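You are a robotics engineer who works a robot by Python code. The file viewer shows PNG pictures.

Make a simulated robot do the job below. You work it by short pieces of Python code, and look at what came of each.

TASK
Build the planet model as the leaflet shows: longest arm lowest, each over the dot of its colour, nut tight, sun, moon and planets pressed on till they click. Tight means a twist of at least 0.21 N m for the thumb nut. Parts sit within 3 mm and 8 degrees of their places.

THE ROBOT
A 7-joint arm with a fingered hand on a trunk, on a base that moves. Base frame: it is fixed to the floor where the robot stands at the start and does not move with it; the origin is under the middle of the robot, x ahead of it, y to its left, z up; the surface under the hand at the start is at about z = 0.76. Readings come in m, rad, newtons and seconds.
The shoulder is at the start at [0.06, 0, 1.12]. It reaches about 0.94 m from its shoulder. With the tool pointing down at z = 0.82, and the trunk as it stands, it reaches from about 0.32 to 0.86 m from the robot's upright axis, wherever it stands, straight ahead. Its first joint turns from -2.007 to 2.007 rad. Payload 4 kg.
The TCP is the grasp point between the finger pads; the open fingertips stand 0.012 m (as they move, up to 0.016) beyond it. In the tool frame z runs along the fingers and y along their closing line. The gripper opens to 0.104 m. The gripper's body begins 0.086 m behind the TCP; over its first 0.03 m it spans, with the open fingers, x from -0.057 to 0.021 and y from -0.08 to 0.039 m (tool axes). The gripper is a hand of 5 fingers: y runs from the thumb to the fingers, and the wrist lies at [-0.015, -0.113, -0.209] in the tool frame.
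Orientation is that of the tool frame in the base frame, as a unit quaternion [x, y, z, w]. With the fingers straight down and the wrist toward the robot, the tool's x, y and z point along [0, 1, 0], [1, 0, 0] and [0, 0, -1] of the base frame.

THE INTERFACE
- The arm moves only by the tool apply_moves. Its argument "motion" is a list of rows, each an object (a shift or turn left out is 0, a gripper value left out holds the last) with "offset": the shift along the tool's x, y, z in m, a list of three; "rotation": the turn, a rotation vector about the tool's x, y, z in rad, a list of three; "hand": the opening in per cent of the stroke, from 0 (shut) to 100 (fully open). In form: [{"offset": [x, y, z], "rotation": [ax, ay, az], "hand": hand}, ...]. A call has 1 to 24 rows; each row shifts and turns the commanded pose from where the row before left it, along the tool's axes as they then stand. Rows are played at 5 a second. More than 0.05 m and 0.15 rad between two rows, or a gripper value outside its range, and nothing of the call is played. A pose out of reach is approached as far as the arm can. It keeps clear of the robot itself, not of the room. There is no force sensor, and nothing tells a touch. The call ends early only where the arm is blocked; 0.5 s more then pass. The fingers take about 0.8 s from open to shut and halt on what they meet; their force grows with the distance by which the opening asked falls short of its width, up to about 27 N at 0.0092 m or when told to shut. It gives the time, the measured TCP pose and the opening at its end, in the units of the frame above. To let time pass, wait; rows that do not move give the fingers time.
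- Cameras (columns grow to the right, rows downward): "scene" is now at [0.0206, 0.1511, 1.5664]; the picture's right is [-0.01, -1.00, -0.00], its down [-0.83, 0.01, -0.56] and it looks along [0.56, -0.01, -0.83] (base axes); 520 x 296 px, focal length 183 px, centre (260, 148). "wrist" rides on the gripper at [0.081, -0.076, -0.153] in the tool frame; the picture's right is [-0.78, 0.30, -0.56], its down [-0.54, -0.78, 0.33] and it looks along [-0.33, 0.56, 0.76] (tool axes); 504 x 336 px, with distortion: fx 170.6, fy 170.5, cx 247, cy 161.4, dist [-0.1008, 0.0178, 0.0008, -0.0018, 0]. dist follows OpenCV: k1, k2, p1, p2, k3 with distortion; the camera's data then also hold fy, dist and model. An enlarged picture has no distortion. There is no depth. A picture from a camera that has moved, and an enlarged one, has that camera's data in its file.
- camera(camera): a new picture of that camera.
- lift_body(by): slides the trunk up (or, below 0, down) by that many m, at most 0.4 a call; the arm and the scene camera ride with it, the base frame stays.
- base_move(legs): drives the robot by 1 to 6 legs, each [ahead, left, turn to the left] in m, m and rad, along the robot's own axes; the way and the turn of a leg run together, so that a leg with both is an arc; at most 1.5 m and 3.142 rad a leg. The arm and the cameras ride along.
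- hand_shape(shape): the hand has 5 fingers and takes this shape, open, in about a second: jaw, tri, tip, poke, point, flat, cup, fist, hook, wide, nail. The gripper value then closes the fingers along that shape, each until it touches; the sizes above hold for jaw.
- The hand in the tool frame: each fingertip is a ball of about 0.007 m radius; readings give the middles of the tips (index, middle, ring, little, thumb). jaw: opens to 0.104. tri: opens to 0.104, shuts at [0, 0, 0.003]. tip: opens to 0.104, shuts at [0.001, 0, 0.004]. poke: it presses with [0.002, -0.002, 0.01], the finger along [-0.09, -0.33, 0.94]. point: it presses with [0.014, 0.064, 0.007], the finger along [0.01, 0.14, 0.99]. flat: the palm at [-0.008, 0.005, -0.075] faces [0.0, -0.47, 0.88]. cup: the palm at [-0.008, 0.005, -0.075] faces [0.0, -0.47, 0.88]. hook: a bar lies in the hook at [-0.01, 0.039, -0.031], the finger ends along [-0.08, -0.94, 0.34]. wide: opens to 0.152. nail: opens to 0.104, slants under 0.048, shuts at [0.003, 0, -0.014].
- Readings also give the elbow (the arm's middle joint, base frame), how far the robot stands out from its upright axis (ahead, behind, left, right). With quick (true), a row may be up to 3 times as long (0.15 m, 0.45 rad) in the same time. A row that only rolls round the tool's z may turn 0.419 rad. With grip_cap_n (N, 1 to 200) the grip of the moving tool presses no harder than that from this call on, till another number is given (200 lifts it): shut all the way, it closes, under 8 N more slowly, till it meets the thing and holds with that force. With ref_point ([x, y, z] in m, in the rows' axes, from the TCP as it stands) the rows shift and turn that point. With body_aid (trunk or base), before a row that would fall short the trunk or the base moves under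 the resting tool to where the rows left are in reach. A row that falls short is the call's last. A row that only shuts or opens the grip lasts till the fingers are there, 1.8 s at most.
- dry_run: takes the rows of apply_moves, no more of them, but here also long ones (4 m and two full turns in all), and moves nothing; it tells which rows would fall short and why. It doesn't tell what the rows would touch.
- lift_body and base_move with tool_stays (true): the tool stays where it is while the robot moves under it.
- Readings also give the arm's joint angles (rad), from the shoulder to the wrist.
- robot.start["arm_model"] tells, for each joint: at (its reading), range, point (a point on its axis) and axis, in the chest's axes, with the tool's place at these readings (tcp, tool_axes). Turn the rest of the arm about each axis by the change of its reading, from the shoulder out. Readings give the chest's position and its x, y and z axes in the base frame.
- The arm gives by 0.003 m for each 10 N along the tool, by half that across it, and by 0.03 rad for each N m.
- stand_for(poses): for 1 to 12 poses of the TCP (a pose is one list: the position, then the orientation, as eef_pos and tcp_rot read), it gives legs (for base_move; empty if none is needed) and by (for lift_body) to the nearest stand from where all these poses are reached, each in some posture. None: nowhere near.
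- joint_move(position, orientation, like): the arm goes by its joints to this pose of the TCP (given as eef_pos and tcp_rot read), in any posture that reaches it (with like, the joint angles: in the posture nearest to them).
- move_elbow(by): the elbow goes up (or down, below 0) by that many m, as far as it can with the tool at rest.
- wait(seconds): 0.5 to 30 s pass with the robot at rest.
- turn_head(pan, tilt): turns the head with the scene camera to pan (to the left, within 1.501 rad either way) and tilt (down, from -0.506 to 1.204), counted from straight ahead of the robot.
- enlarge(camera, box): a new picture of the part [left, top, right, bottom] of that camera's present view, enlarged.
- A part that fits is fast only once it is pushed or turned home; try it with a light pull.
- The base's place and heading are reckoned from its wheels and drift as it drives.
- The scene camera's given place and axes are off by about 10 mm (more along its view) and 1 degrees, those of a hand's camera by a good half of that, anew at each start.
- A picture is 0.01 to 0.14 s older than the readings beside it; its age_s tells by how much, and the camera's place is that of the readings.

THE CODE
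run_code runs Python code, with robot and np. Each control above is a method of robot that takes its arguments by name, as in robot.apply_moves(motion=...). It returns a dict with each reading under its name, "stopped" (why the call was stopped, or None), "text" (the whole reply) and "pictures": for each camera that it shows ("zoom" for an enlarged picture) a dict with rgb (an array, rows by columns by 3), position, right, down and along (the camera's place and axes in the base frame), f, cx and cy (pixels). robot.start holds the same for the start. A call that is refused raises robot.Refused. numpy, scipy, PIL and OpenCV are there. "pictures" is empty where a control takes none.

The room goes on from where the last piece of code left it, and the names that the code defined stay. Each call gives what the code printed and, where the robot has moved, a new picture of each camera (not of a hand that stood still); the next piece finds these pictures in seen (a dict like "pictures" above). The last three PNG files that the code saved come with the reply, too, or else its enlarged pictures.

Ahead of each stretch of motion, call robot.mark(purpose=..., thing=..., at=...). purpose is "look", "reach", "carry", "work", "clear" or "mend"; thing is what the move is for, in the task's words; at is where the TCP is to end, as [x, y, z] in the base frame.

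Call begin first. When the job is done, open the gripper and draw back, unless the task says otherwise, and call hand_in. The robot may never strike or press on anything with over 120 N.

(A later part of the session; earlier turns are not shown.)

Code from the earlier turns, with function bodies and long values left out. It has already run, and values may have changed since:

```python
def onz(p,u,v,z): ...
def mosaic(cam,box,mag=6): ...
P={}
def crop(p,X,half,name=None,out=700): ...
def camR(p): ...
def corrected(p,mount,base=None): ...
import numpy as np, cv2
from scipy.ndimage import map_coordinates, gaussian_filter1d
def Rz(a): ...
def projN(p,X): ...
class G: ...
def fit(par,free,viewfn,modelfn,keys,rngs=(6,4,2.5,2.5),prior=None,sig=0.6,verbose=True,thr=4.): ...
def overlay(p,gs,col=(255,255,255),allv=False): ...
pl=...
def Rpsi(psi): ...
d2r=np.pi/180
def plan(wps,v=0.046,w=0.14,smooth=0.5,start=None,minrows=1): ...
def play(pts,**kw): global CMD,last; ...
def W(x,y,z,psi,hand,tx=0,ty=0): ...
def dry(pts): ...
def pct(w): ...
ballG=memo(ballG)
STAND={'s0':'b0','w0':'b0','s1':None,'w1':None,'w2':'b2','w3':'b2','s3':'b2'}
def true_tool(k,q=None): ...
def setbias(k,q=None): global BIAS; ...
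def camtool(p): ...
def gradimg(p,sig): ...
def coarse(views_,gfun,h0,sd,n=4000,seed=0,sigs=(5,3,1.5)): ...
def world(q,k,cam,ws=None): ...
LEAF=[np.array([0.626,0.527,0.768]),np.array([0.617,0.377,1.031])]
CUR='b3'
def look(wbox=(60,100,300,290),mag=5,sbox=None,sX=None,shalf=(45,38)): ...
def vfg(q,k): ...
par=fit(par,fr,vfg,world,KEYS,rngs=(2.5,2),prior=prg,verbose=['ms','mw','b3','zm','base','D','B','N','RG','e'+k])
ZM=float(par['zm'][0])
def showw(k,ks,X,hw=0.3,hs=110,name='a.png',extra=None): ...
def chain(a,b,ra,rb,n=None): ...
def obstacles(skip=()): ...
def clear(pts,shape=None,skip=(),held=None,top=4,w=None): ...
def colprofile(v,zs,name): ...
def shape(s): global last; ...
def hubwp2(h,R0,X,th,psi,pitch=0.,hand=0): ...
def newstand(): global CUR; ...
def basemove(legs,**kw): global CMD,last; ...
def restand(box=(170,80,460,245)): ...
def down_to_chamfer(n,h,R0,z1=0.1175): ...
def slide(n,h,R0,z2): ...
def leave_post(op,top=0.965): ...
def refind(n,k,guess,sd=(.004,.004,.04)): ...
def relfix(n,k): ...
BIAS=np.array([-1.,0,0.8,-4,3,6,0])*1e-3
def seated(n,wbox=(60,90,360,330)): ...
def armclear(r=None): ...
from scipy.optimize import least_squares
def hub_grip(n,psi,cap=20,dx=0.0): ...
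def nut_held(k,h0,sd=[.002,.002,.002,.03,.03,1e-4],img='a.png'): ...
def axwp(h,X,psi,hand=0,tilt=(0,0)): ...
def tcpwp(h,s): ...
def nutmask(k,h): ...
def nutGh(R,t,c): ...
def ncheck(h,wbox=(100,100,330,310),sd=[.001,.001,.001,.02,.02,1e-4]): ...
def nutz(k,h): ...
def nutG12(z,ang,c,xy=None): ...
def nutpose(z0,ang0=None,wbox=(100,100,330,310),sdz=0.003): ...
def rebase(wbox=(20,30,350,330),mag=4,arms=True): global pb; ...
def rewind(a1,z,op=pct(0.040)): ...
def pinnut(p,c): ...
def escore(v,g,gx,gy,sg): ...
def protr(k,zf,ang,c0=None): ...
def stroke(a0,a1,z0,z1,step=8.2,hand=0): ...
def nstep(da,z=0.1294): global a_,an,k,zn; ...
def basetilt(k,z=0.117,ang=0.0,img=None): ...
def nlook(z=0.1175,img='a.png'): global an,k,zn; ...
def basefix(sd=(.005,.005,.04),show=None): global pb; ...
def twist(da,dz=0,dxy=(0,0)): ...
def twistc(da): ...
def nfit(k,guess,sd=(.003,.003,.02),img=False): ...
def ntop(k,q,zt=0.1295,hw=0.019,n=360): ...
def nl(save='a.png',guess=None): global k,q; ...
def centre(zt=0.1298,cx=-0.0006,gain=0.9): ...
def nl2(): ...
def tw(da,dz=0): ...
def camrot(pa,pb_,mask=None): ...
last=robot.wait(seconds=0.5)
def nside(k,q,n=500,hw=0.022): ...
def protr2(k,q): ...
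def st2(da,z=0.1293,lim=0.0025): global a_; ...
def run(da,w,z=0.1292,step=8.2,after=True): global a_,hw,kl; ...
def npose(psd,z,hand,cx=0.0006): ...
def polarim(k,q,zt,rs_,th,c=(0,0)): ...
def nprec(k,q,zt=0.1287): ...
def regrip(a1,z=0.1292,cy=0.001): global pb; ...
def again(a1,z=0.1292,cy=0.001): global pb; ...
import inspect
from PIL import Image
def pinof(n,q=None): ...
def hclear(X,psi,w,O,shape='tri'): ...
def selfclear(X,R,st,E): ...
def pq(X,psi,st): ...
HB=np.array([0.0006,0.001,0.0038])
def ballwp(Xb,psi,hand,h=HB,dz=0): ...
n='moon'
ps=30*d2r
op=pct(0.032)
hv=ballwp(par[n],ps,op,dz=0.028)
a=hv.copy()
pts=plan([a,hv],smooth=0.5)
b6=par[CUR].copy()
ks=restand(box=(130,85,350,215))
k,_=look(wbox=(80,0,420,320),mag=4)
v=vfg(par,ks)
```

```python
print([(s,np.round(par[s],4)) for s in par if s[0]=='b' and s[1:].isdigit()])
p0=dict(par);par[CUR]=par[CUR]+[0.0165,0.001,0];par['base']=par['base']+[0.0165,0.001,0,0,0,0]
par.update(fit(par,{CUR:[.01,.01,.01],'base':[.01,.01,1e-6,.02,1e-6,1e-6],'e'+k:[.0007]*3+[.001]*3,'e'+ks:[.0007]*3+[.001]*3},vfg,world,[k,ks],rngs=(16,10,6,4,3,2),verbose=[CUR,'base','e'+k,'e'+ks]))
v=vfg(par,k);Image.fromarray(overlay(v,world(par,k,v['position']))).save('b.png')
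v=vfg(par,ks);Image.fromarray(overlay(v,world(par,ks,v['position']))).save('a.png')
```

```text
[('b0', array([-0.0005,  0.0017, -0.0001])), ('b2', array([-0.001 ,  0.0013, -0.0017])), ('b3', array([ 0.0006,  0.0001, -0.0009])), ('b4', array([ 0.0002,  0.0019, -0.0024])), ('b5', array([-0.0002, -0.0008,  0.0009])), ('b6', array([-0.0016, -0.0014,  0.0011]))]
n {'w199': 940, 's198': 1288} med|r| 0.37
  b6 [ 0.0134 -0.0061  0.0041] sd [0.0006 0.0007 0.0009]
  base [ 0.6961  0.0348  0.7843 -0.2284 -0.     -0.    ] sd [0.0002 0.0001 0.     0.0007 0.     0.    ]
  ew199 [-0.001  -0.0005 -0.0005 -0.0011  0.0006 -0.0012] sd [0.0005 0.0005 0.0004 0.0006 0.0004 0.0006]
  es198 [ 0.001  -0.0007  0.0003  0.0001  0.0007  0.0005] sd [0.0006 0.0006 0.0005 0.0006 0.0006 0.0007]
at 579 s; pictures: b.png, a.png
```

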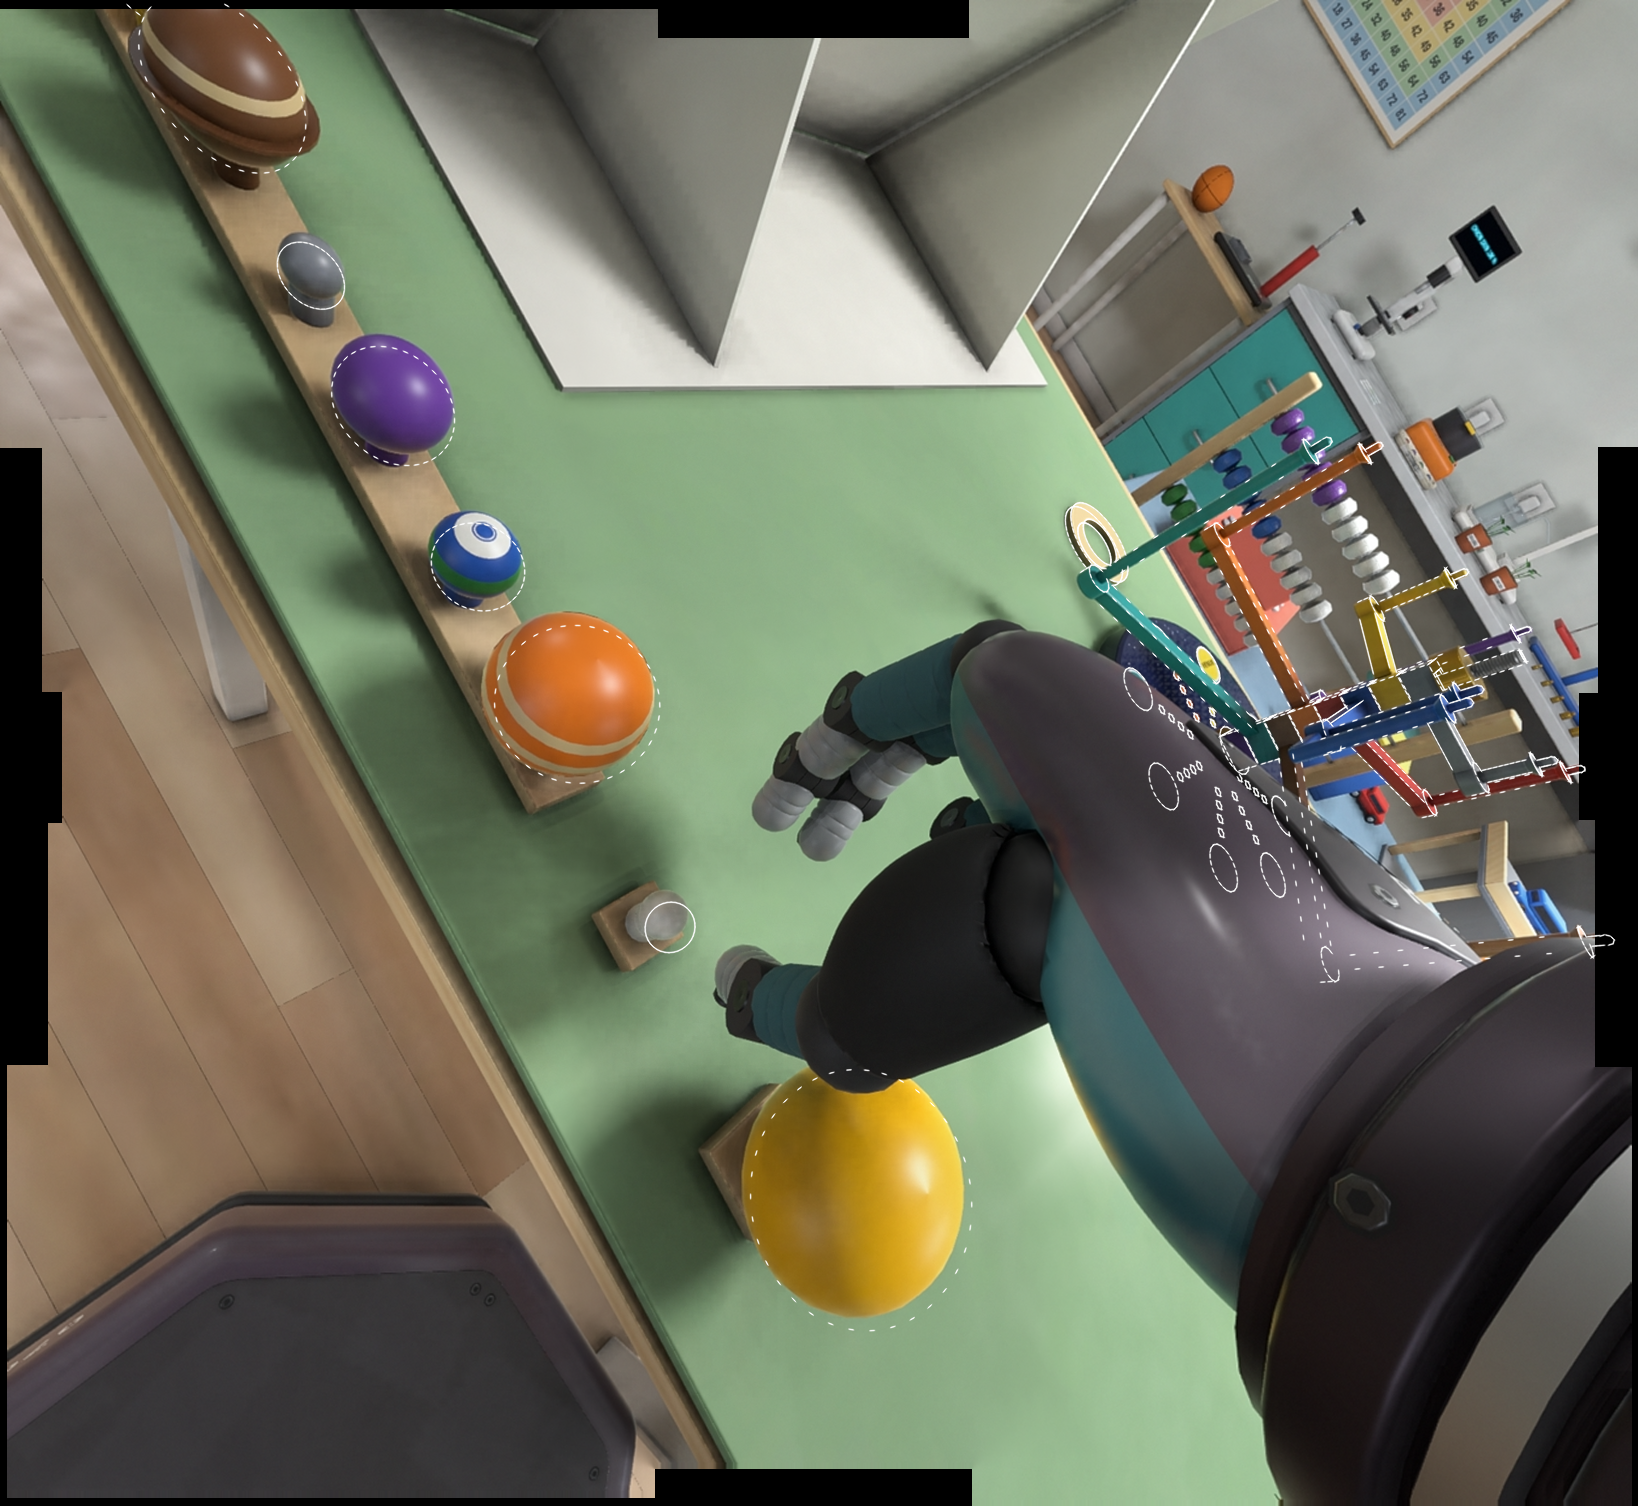

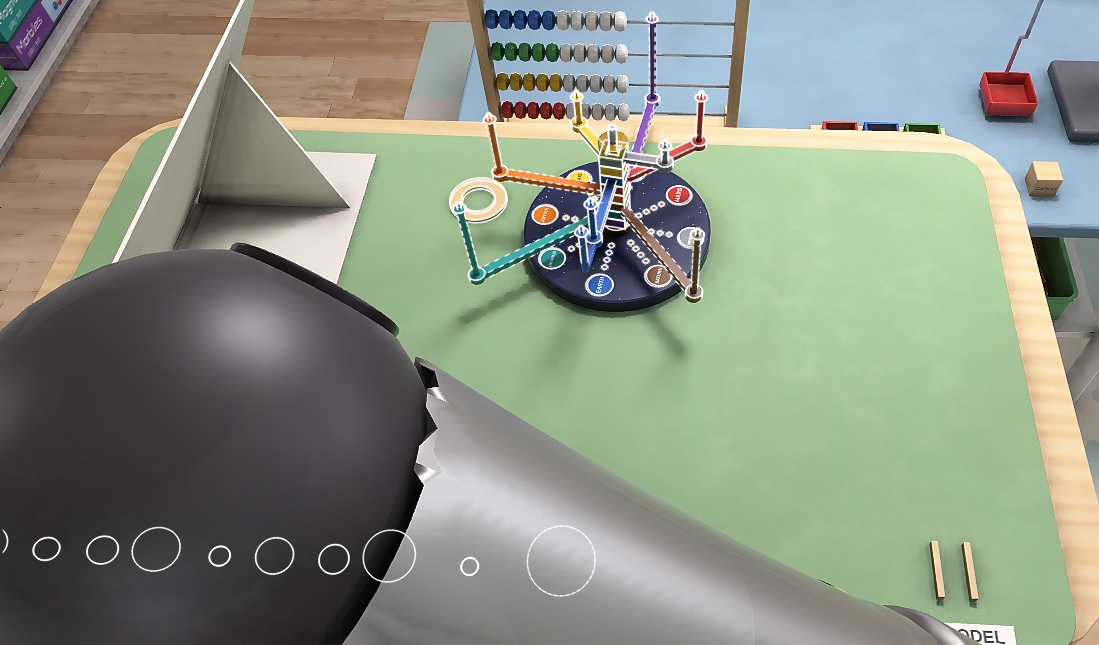

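```python
print([kk for kk in P if kk[0]=='s'][-12:])
for kk,nm in(('s194','a.png'),('s195','b.png')):
    v=vfg(p0,kk);Image.fromarray(overlay(v,world(p0,kk,v['position']))).save(nm)
v=vfg(p0,'w196');Image.fromarray(overlay(v,world(p0,'w196',v['position']))).save('c.png')
```

```text
['s24', 's45', 's68', 's101', 's113', 's121', 's123', 's134', 's146', 's194', 's195', 's198']
at 579 s; pictures: a.png, b.png, c.png
```

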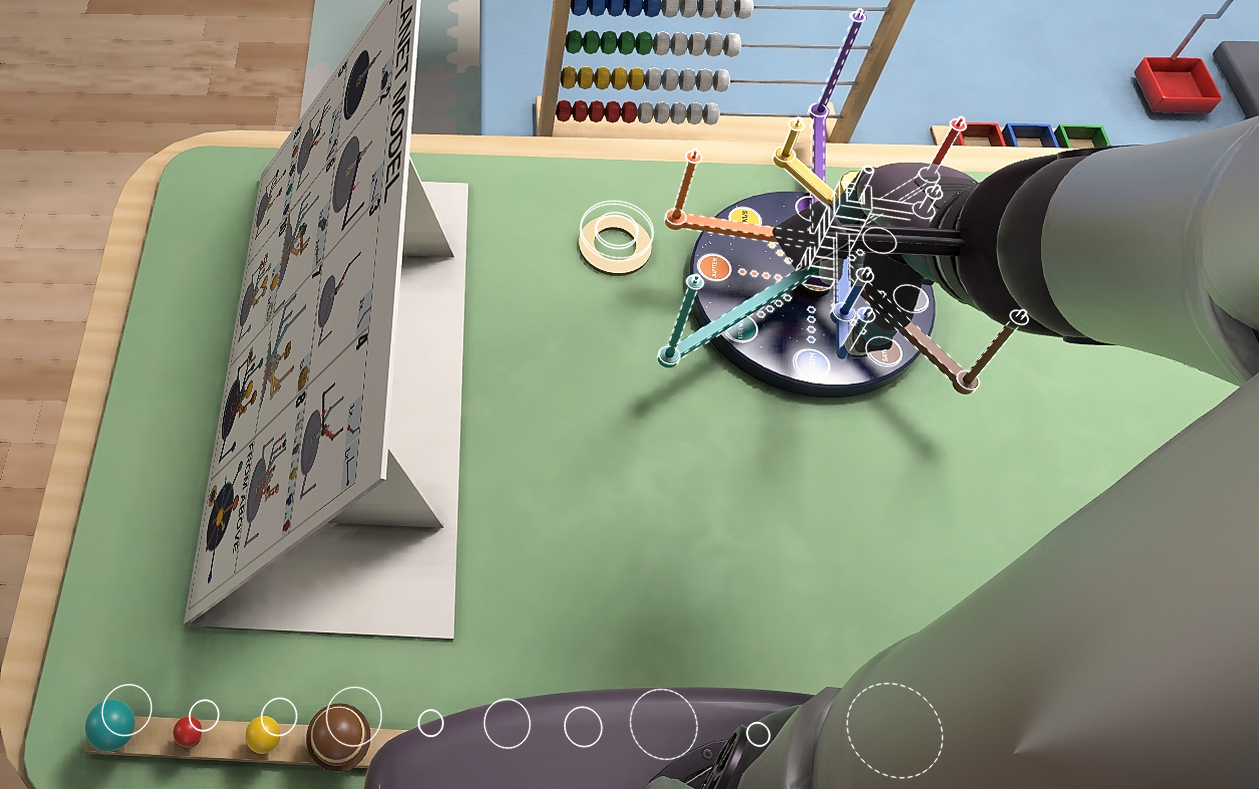

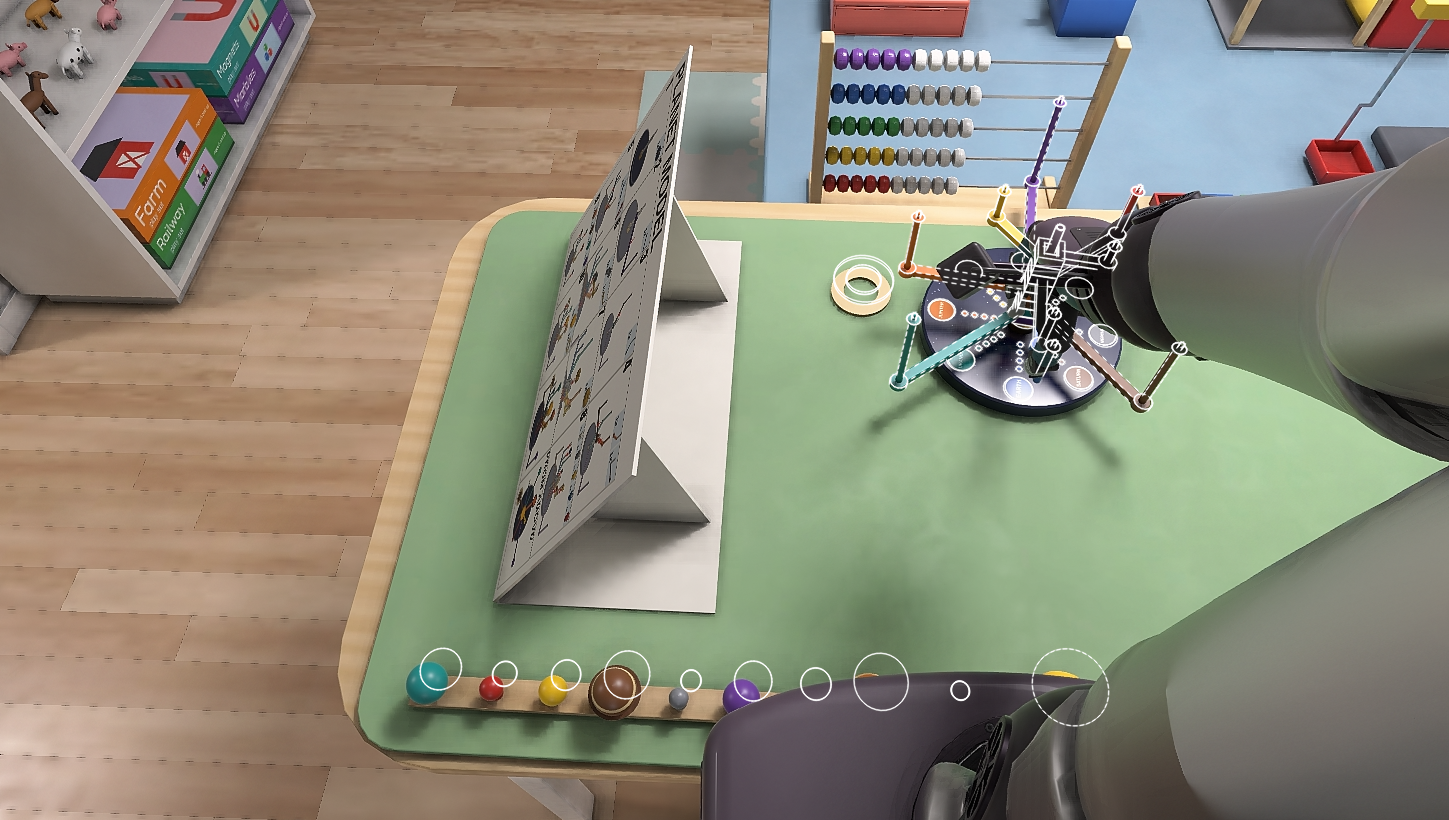

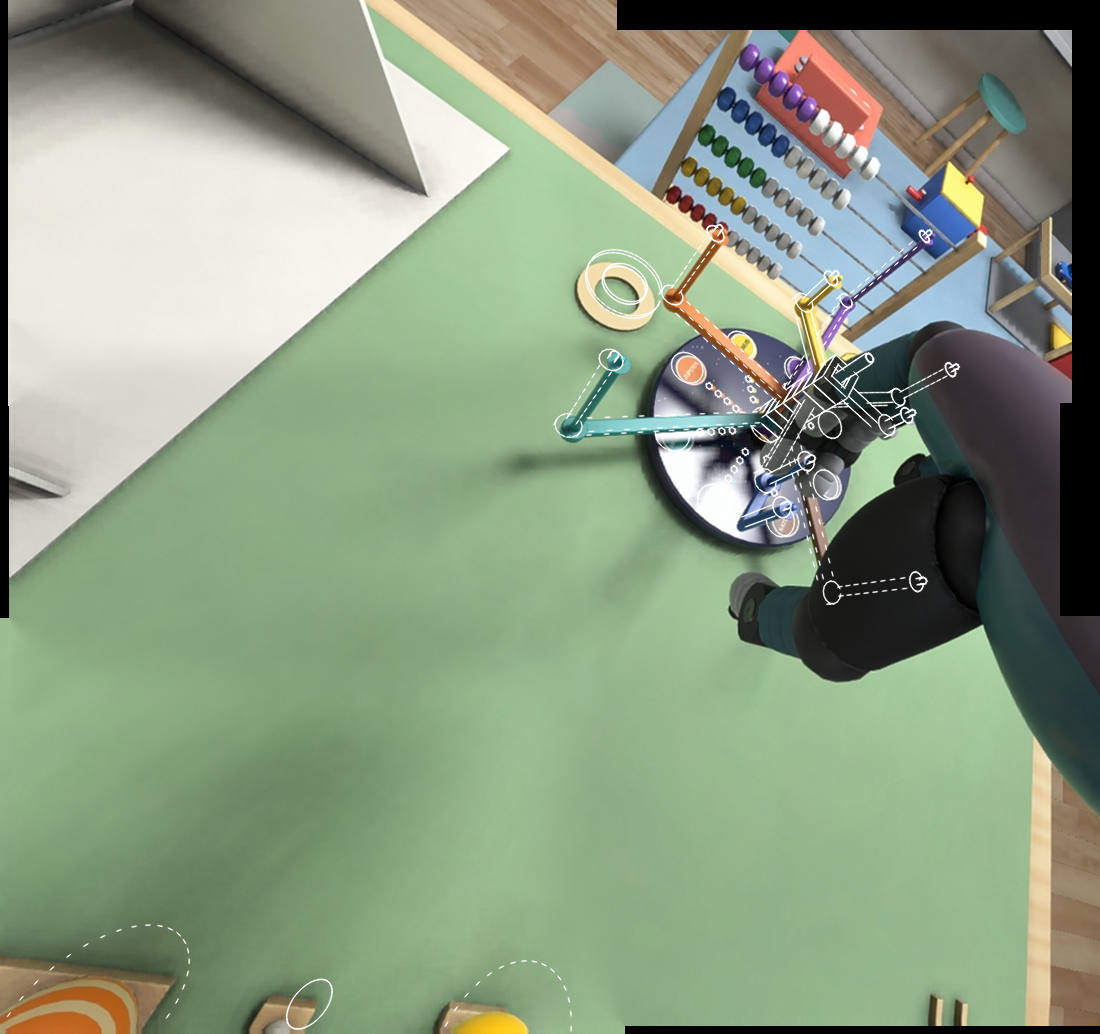

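```python
for kk in ['s24','s45','s68','s101','s113','s121','s123','s134','s146','s194']: print(kk,STAND.get(kk),P[kk]['rgb'].shape,np.round(P[kk]['position'],4),np.round(P[kk]['along'],3))
for kk,nm in(('s123','a.png'),('s134','b.png'),('s146','c.png')):
    v=vfg(p0,kk);Image.fromarray(overlay(v,world(p0,kk,v['position']))).save(nm)
```

```text
s24 b3 (303, 521, 3) [0.0507 0.2019 1.5678] [ 0.559 -0.015 -0.829]
s45 b4 (820, 1449, 3) [0.1636 0.3834 1.5675] [ 0.559 -0.013 -0.829]
s68 b4 (537, 959, 3) [0.1627 0.3845 1.5676] [ 0.56  -0.014 -0.829]
s101 b4 (729, 1259, 3) [0.1632 0.3826 1.5677] [ 0.559 -0.013 -0.829]
s113 b4 (729, 1259, 3) [0.1632 0.3827 1.5681] [ 0.559 -0.013 -0.829]
s121 b4 (729, 1259, 3) [0.1634 0.3815 1.5682] [ 0.559 -0.012 -0.829]
s123 b4 (789, 1259, 3) [0.1625 0.3826 1.5682] [ 0.56  -0.013 -0.829]
s134 b4 (789, 1259, 3) [0.1625 0.3839 1.5678] [ 0.56  -0.014 -0.828]
s146 b4 (789, 1259, 3) [0.1637 0.3842 1.5673] [ 0.559 -0.014 -0.829]
s194 b4 (789, 1259, 3) [0.1611 0.3841 1.5675] [ 0.56  -0.014 -0.828]
at 579 s; pictures: a.png, b.png, c.png
```

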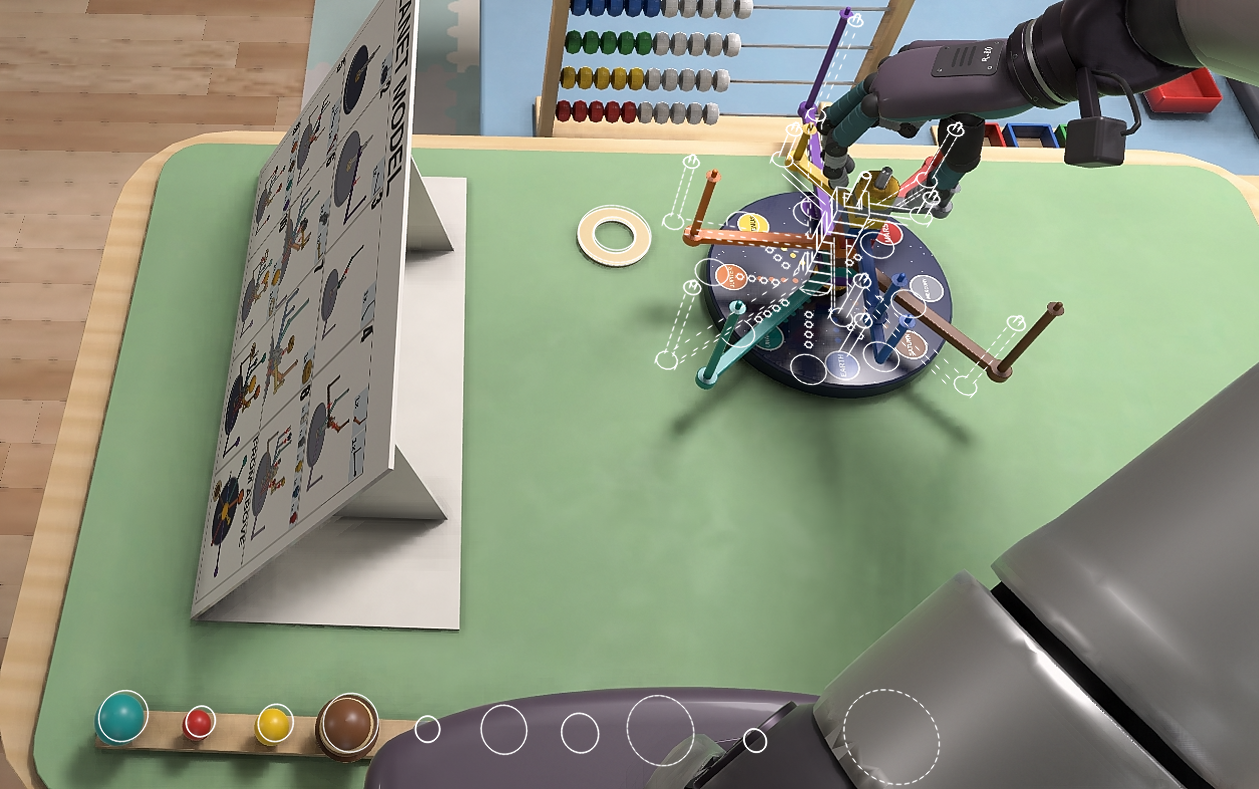

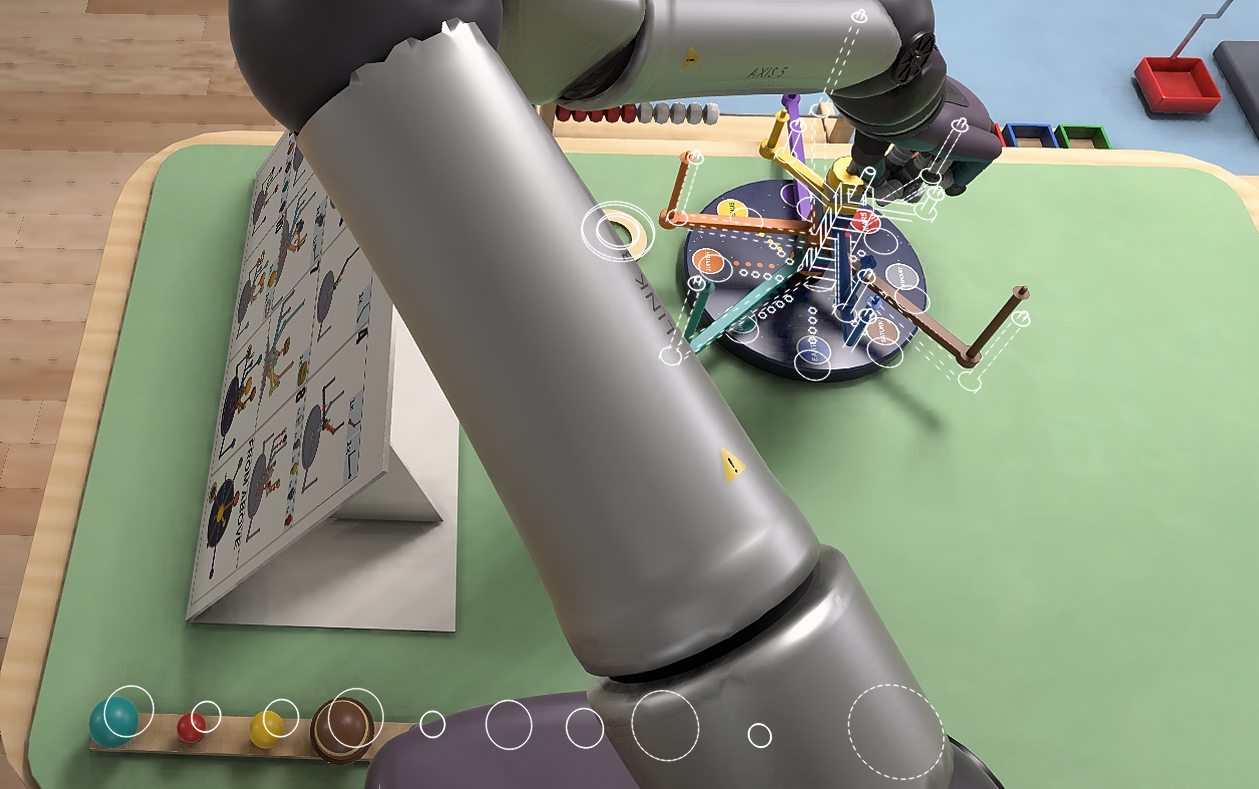

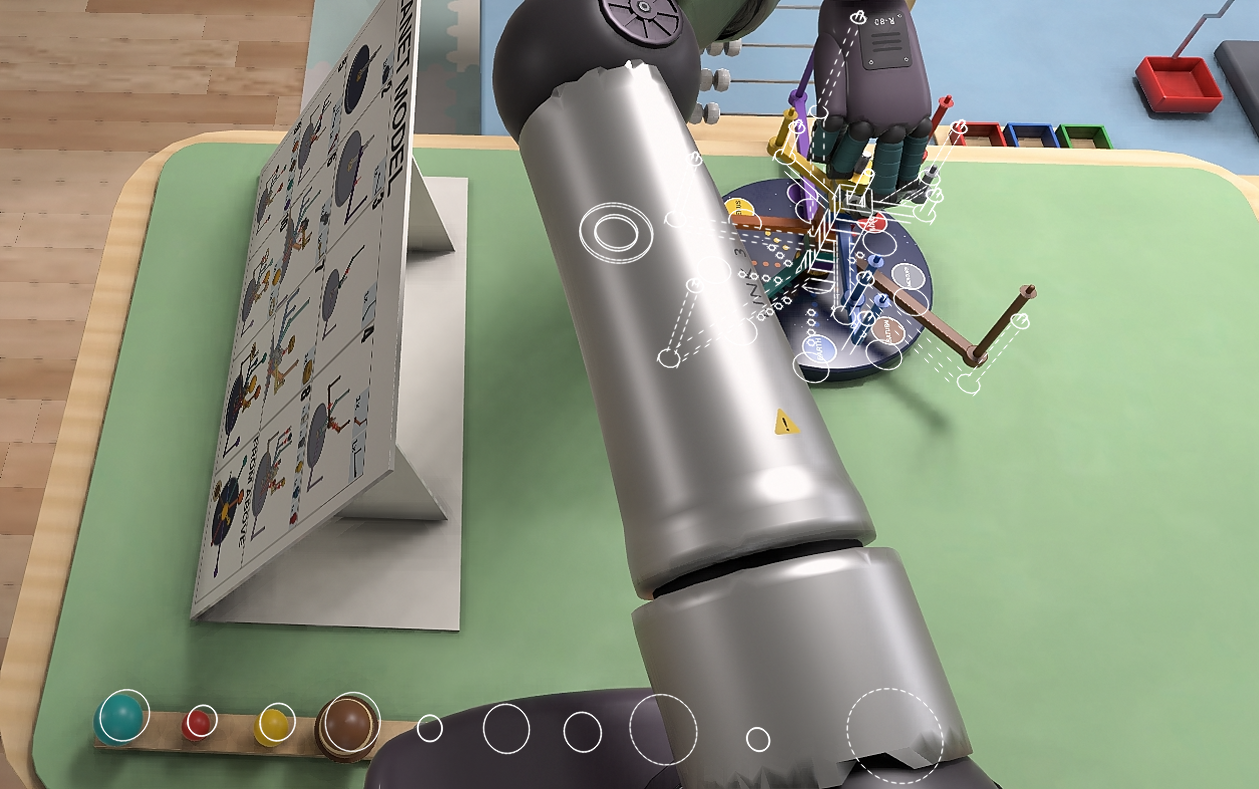

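```python
import types
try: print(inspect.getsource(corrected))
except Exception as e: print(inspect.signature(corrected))
print(LEAF)
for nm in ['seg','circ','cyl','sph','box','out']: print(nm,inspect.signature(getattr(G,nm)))
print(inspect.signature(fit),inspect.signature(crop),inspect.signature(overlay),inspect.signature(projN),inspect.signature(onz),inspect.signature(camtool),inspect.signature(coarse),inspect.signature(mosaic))
k6,_=look(wbox=(90,0,300,300),mag=6)
v=vfg(par,k6)
ims=[]
for n_ in ['moon','Mercury','Earth','Neptune','Saturn','Jupiter']:
    r_=par[n_][3];c=crop(v,par[n_][:3]-[0,0,.003],v['f']*(r_+0.012)/np.linalg.norm(par[n_][:3]-v['position'])*1.3,out=560);ims.append(c['rgb'])
Image.fromarray(np.vstack([np.hstack(ims[:3]),np.hstack(ims[3:])])).save('a.png')
```

```text
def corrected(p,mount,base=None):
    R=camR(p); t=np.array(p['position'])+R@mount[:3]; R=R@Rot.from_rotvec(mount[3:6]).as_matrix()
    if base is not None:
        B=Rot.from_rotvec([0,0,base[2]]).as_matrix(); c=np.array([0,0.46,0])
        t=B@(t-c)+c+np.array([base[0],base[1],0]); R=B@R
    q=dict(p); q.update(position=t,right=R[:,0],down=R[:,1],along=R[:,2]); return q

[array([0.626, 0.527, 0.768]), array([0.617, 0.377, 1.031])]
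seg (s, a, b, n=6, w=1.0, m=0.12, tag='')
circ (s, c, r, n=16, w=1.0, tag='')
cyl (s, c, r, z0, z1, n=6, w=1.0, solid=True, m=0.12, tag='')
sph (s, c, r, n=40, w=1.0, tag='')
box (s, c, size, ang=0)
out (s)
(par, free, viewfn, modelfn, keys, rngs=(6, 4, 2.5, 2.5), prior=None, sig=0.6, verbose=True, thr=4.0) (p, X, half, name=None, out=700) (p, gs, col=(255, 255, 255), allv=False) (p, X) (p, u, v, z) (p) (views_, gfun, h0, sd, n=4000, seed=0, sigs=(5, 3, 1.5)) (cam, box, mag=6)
at 579 s; pictures: a.png
```

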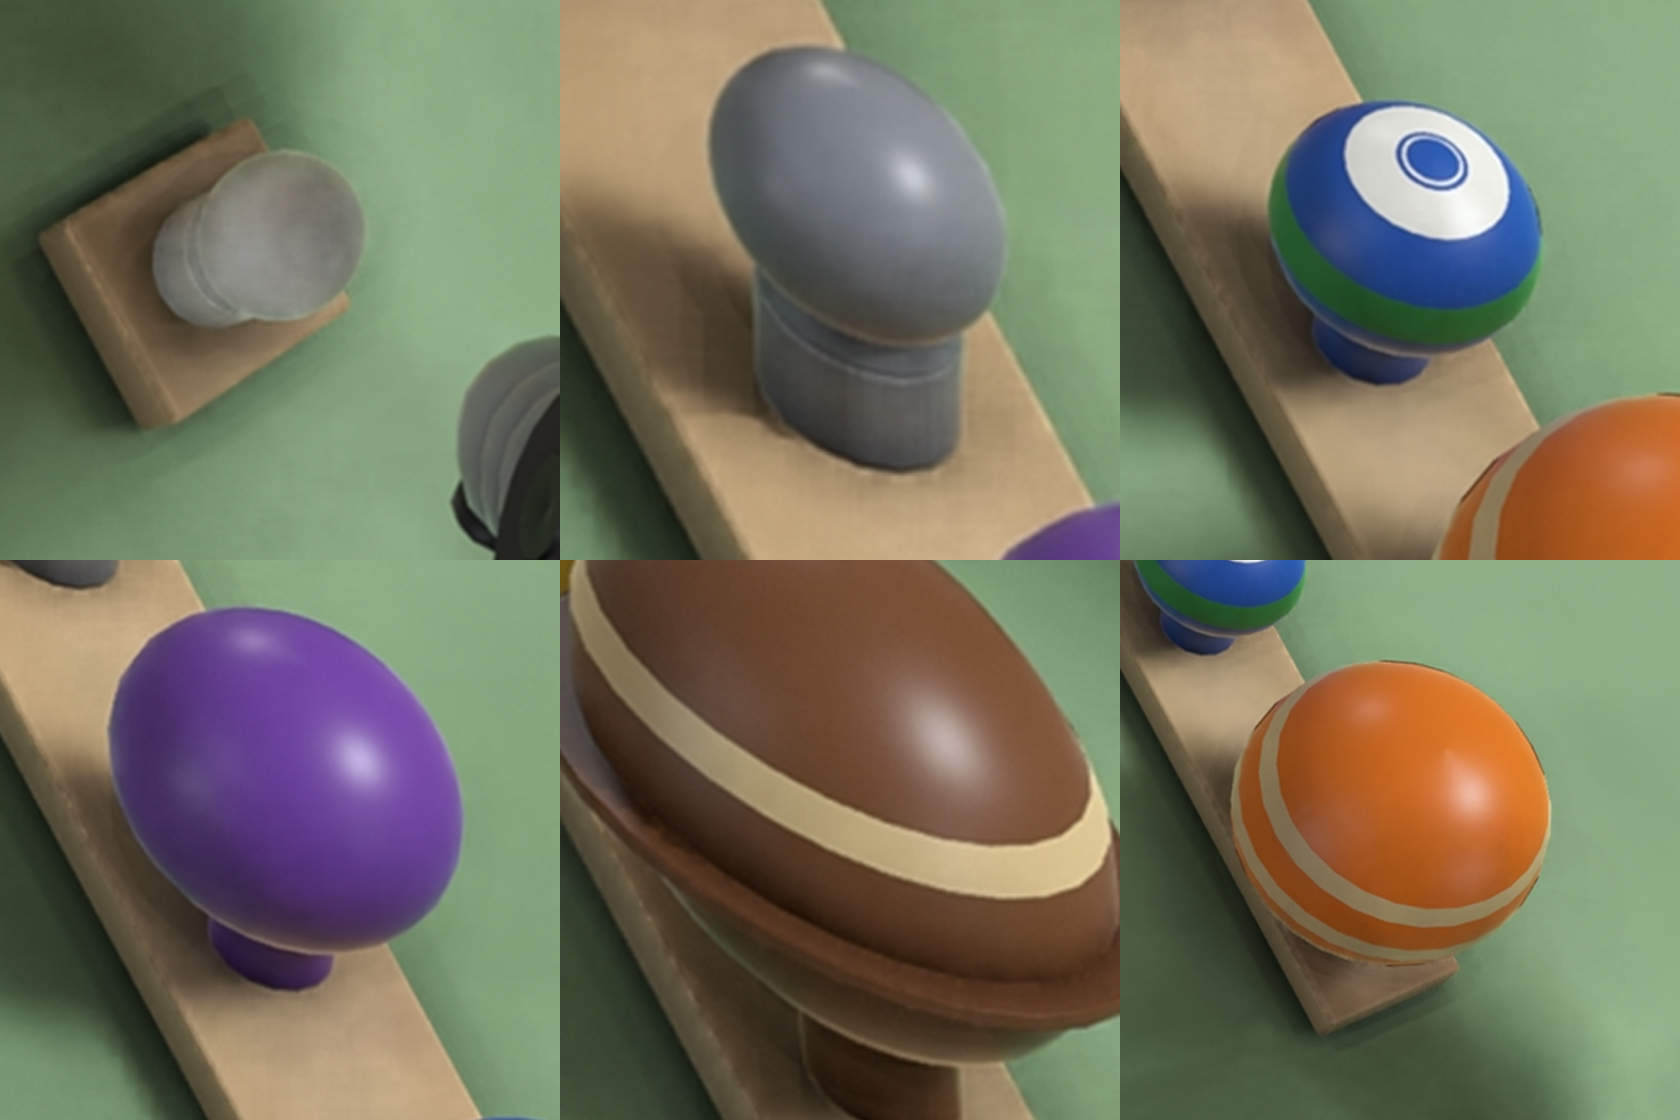

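```python
from scipy.ndimage import map_coordinates
b1=par[CUR].copy();b0_=p0[CUR].copy();cc=np.array([0,0.46,0])
def MT(X): return Rz(b0_[2]-b1[2])@(np.array(X[:3])-cc-[b1[0],b1[1],0])+cc+[b0_[0],b0_[1],0]
OLD={n_:par[n_].copy() for n_ in list(pl)+['ring']}
for n_ in OLD: par[n_]=np.r_[MT(par[n_]),par[n_][3:]]
par[CUR]=b0_.copy();par['base']=p0['base'].copy();pb=par['base'][:3].copy()
for kk in('w197','w199',k6): par['e'+kk]=np.zeros(6)
par['es198']=p0['es198']
def samp(v,D):
    "colours along world directions D (...,3)"
    Y=D@camR(v);u=v['cx']+v['f']*Y[...,0]/Y[...,2];w=v['cy']+v['f']*Y[...,1]/Y[...,2]
    return np.stack([map_coordinates(v['rgb'][...,c].astype(float),[w+PO,u+PO],order=1,mode='nearest') for c in range(3)],-1),u,w
PO=0.0
def frame(v,X):
    a=np.array(X[:3])-v['position'];a/=np.linalg.norm(a);r=np.cross(a,[0,0,1.]);r/=np.linalg.norm(r);return a,r,np.cross(a,r)
def aim(v,X,half,out=600):
    "virtual camera looking straight at X, upright; half = half width in m at X"
    a,r,d=frame(v,X);f=out/2/(half/np.linalg.norm(np.array(X[:3])-v['position']));g=(np.arange(out)-out/2)/f
    I=samp(v,a+g[None,:,None]*r+g[:,None,None]*d)[0]
    return dict(rgb=np.clip(I,0,255).astype(np.uint8),position=v['position'],right=r,down=d,along=a,f=f,cx=out/2,cy=out/2)
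X=np.array([[0.3,0.16,0.79]]);v=vfg(par,k6);print(projN(v,X),samp(v,X-v['position'])[1:], v['cx'],v['cy'],v['f'])
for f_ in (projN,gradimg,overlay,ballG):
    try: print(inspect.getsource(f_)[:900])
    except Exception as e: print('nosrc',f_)
```

```text
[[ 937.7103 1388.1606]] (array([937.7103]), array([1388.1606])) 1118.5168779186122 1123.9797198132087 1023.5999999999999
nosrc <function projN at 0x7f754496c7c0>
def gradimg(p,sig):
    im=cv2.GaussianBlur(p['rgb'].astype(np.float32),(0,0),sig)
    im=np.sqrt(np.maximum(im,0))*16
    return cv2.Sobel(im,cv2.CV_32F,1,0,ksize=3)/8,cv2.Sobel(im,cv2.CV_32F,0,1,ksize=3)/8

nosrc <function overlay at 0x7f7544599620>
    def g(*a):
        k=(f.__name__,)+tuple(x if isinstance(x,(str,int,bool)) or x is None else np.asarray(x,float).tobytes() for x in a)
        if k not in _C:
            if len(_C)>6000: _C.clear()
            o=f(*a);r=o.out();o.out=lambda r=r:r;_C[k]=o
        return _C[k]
at 579 s; pictures: none, as the robot has not moved
```

```python
PO=-0.5
def ballmeas(v,X0,r,wins=(0.005,0.002,0.0008,0.0005),fixr=False,mask=True,ret=False,skip=None):
    "ray to the ball's middle and its range (from the outline, radius r)"
    a,e1,e2=frame(v,X0);dist=np.linalg.norm(np.array(X0[:3])-v['position']);al=np.tan(np.arcsin(r/dist));th=np.linspace(0,2*np.pi,120,endpoint=False);U=np.c_[np.cos(th),np.sin(th)];al0=al
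    for it,wn in enumerate(wins):
        wn=min(wn,0.6*r);st=0.25/v['f'];rs_=al+np.arange(-wn/dist-8*st,wn/dist+8*st,st)
        I,u,w=samp(v,a+rs_[None,:,None]*(U[:,:1]*e1+U[:,1:]*e2)[:,None]);I=np.sqrt(I)*16
        g=np.linalg.norm(gaussian_filter1d(I,4,axis=1,order=1),axis=2)*4
        H_,W_=v['rgb'].shape[:2];bad=(u<2)|(w<2)|(u>W_-3)|(w>H_-3)|(I.max(2)<1)
        if mask and v.get('mask') is not None: bad|=v['mask'][np.clip(w,0,H_-1).astype(int),np.clip(u,0,W_-1).astype(int)]
        g[bad]=0;g[:,:8]=0;g[:,-8:]=0
        if skip is not None: g[skip(th)]=0
        if it==0:   # vote for the centre
            gg=gaussian_filter1d(np.sqrt(np.minimum(g,25)),3,axis=1);cs=np.arange(-wn,wn,0.0002)/dist;C=np.stack(np.meshgrid(cs,cs),-1).reshape(-1,2);pr=C@U.T
            rr=pr+np.sqrt(np.maximum(al**2-((C**2).sum(1)[:,None]-pr**2),0));ii=np.clip(np.round((rr-rs_[0])/st).astype(int),0,len(rs_)-1);c=C[np.argmax(gg[np.arange(len(th))[None],ii].sum(1))];p=[c[0],c[1],al]
        else:
            i=np.argmax(g,1);gm=g[np.arange(len(th)),i];ok=(gm>2.5)&(i>8)&(i<len(rs_)-9)&~bad[:,8:-8].any(1);Q=U[ok]*rs_[i[ok],None];wt=np.sqrt(np.minimum(gm[ok],12)/12)
            s=least_squares(lambda p:np.r_[(np.linalg.norm(Q-p[:2],axis=1)-p[2])*v['f']*wt/0.4,(p[2]-al0)*v['f']*(30 if fixr else 0.5)],[0,0,al],loss='cauchy',x_scale=1e-3);p=s.x
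        a=a+p[0]*e1+p[1]*e2;a/=np.linalg.norm(a);al=p[2];_,e1,e2=frame(v,v['position']+a)
    inl=abs(s.fun[:-1])<2.5
    return a,r/np.sin(np.arctan(al)),int(inl.sum())
def atz(v,a,z): return v['position']+a*(z-v['position'][2])/a[2]
RAD={'moon':.007,'Mercury':.008,'Venus':.0115,'Earth':.012,'Mars':.0095,'Jupiter':.021,'Saturn':.018,'Uranus':.016,'Neptune':.015,'sun':.028}
def circG(X,r,cam):
    return ballG(np.r_[X,r],cam)
ims=[]
for kk in(k6,):
  v=vfg(par,kk)
  for n_ in ['moon','Mercury','Earth','Neptune','Jupiter','sun']:
    a,d,ni=ballmeas(v,par[n_][:3],RAD[n_]);X=v['position']+a*d;print(kk,n_,ni,np.round(X,4),'centre-r over mat %.1f'%((X[2]-RAD[n_]-ZM)*1e3),'range %.4f'%d)
    c=aim(v,X-[0,0,.004],RAD[n_]+0.011,560);ims.append(overlay(c,[circG(X,RAD[n_],c['position'])]))
Image.fromarray(np.vstack([np.hstack(ims[:3]),np.hstack(ims[3:])])).save('a.png')
```

```text
w200 moon 108 [0.3005 0.1673 0.7878] centre-r over mat 14.8 range 0.2056
w200 Mercury 110 [0.3166 0.3852 0.7887] centre-r over mat 14.7 range 0.2888
w200 Earth 82 [0.3088 0.2834 0.793 ] centre-r over mat 15.0 range 0.2248
w200 Neptune 115 [0.312  0.3333 0.797 ] centre-r over mat 15.9 range 0.2484
w200 Jupiter 54 [0.3075 0.2338 0.803 ] centre-r over mat 15.9 range 0.1994
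w200 sun 82 [0.2945 0.0872 0.8133] centre-r over mat 19.2 range 0.2052
at 579 s; pictures: a.png
```

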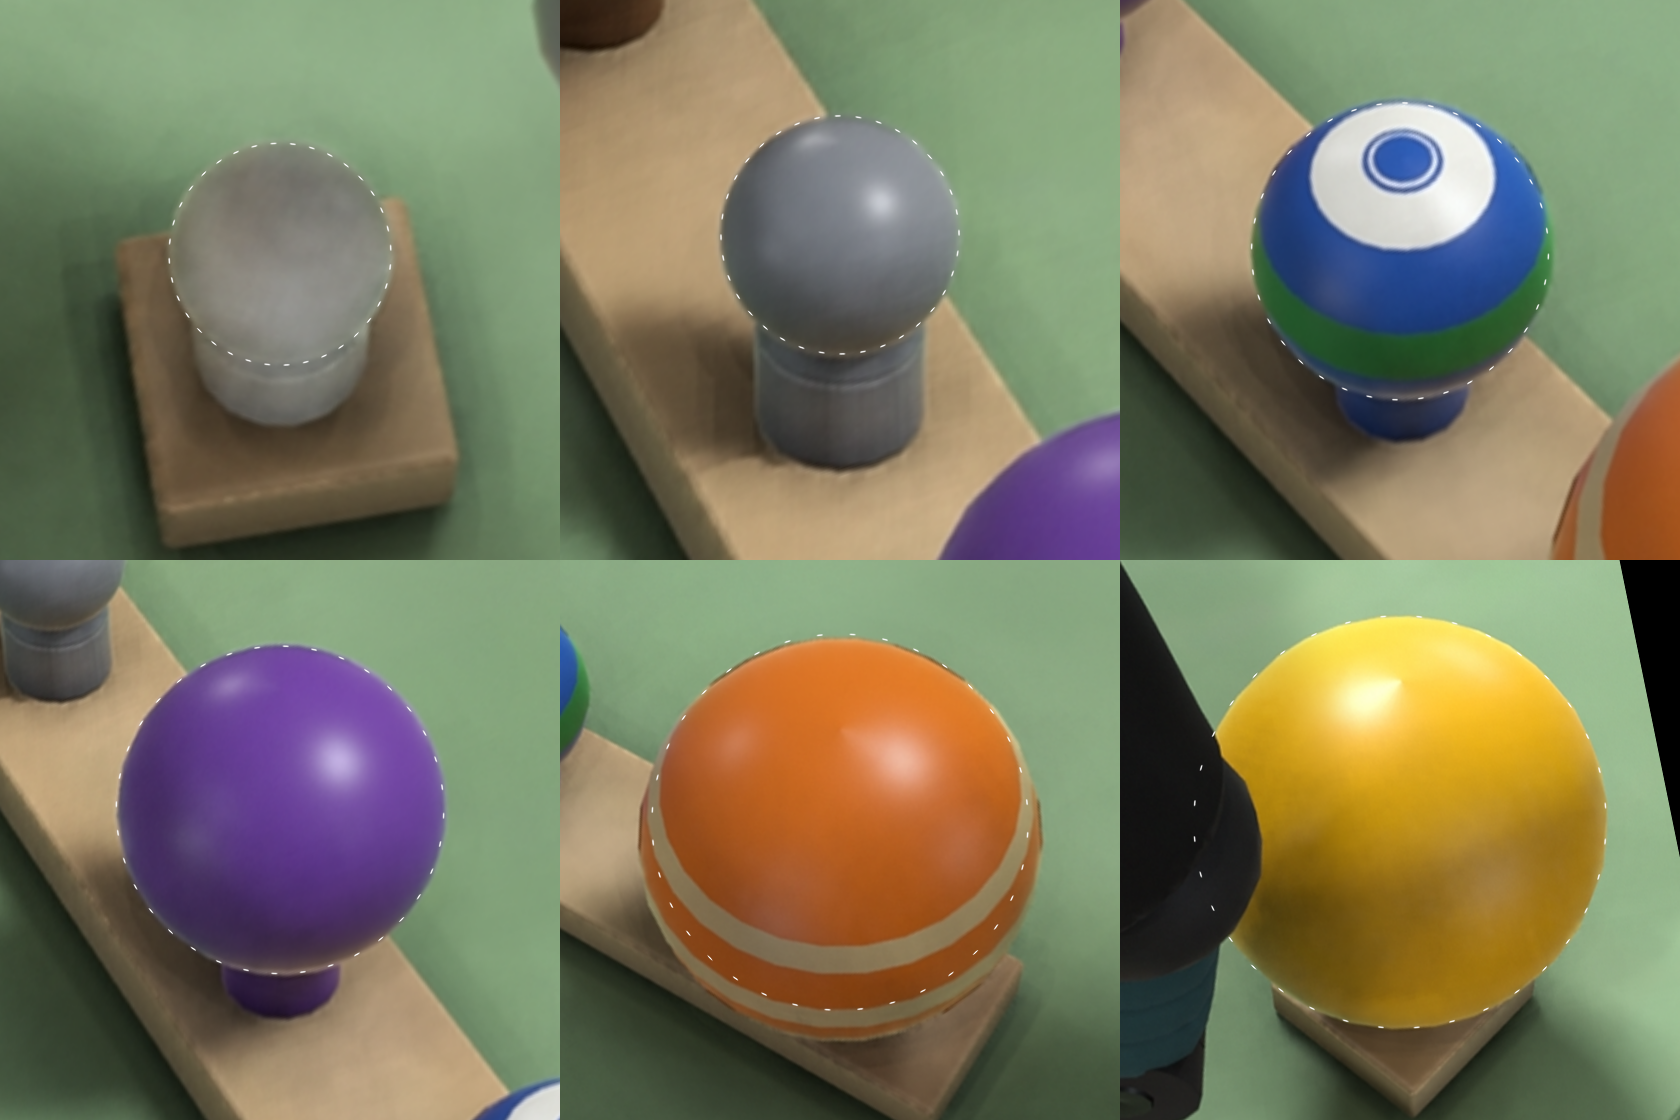

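```python
RAD['Jupiter']=0.022;TL=0.0084;HR=0.0158
v=vfg(par,k6)
for n_ in ['moon','Mercury','Earth','Neptune','Jupiter','sun']:
    a,d,ni=ballmeas(v,par[n_][:3]+[0,0,0],RAD[n_]);X=atz(v,a,ZM+RAD[n_]+(HR if n_!='sun' else 0.0185));par[n_]=np.r_[X,RAD[n_]];print(n_,ni,np.round(X,4),'r at that height %.2f'%(RAD[n_]*np.linalg.norm(X-v['position'])/d*1e3))
u_=(par['Mercury'][:3]-par['Earth'][:3])[:2];u_/=np.linalg.norm(u_)
for i,n_ in enumerate(['Saturn','Venus','Mars','Uranus']): par[n_]=np.r_[par['Mercury'][:2]+u_*0.0503*(i+1),ZM+RAD[n_]+HR,RAD[n_]];print(n_,par[n_])
# mat motion for the leaflet
A_=np.array([OLD[n_][:2] for n_ in ['moon','Mercury','Earth','Neptune','ring']]);B_=np.array([par[n_][:2] for n_ in ['moon','Mercury','Earth','Neptune','ring']])
s=least_squares(lambda p:((A_-[.5,.3])@Rz(p[2])[:2,:2].T+[.5,.3]+p[:2]-B_).ravel(),[0,0,0]);MATP=s.x;print('mat moved',MATP,np.round(s.fun*1e3,1))
_obst=obstacles
def obstacles(skip=()):
    O=_obst(skip)
    if 'leaflet' in O: L=O['leaflet'].copy();L[:,:2]=(L[:,:2]-[.5,.3])@Rz(MATP[2])[:2,:2].T+[.5,.3]+MATP[:2];O['leaflet']=L
    if 'post' in O: O['nut']=chain(par['base'][:3]+[0,0,.1225],par['base'][:3]+[0,0,.1226],.0147,.0147,1)
    return O
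setbias(k6);n='moon'
g=ballwp(par[n],ps,op);a=g.copy();a[2]+=0.016
pts=plan([a,g],v=0.02,smooth=0.35);print(len(pts));clear(pts,skip=(n,));clear(pts[:3],top=2)
```

```text
moon 108 [0.3001 0.1674 0.7889] r at that height 6.96
Mercury 110 [0.316  0.384  0.7899] r at that height 7.95
Earth 82 [0.3083 0.2829 0.7939] r at that height 11.94
Neptune 115 [0.3121 0.3334 0.7969] r at that height 15.01
Jupiter 67 [0.3051 0.2325 0.8039] r at that height 22.23
sun 82 [0.2948 0.0868 0.8126] r at that height 28.13
Saturn [0.3198 0.4341 0.7999 0.018 ]
Venus [0.3236 0.4843 0.7934 0.0115]
Mars [0.3274 0.5344 0.7914 0.0095]
Uranus [0.3311 0.5846 0.7979 0.016 ]
mat moved [-0.0134  0.0052 -0.012 ] [-0.2  0.3 -0.4 -0.4 -0.1  0.4 -0.4  0.1  1.1 -0.3]
BIAS mm [-0.   1.8 -0.3] mrad [-5.4 -2.2 -1. ]
4
clear (3 rows): index-Jupiter 15mm@3.0; curl-sun 18mm@3.0; thumb-sun 21mm@0.0; palm-sun 44mm@3.0
clear (2 rows): index-moon 11mm@2.0; thumb-moon 11mm@2.0
at 579 s; pictures: none, as the robot has not moved
```

```python
def planetG(foot,R,r,cam,tl=None):
    g=G(cam,R,np.array(foot[:3])) if False else None
    return g
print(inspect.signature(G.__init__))
robot.mark(purpose='reach',thing='moon',at=[float(x) for x in g[:3]])
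play(pts)
WB=(160,120,290,250)
k,_=look(wbox=WB,mag=6);vt=camtool(P[k])
a,d,ni=ballmeas(vt,HB,RAD[n]) if False else (None,None,None)
v=vfg(par,k);a,d,ni=ballmeas(v,par[n][:3],RAD[n]);X,R=true_tool(k)
print(ni,'by size',np.round(R.T@(v['position']+a*d-X)*1e3,1),'by height',np.round(R.T@(atz(v,a,par[n][2])-X)*1e3,1),last['fingertips'])
c=aim(v,par[n][:3],0.035,900);Image.fromarray(overlay(c,[circG(v['position']+a*d,RAD[n],c['position'])])).save('a.png')
```

```text
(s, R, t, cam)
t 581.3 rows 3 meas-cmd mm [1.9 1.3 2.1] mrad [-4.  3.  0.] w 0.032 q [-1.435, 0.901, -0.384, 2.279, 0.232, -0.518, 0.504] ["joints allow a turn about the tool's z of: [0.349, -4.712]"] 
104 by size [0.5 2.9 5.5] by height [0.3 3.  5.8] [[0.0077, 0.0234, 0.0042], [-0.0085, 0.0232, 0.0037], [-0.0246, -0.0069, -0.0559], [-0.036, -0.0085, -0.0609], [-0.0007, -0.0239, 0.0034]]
at 581 s; pictures: scene, wrist, a.png
```

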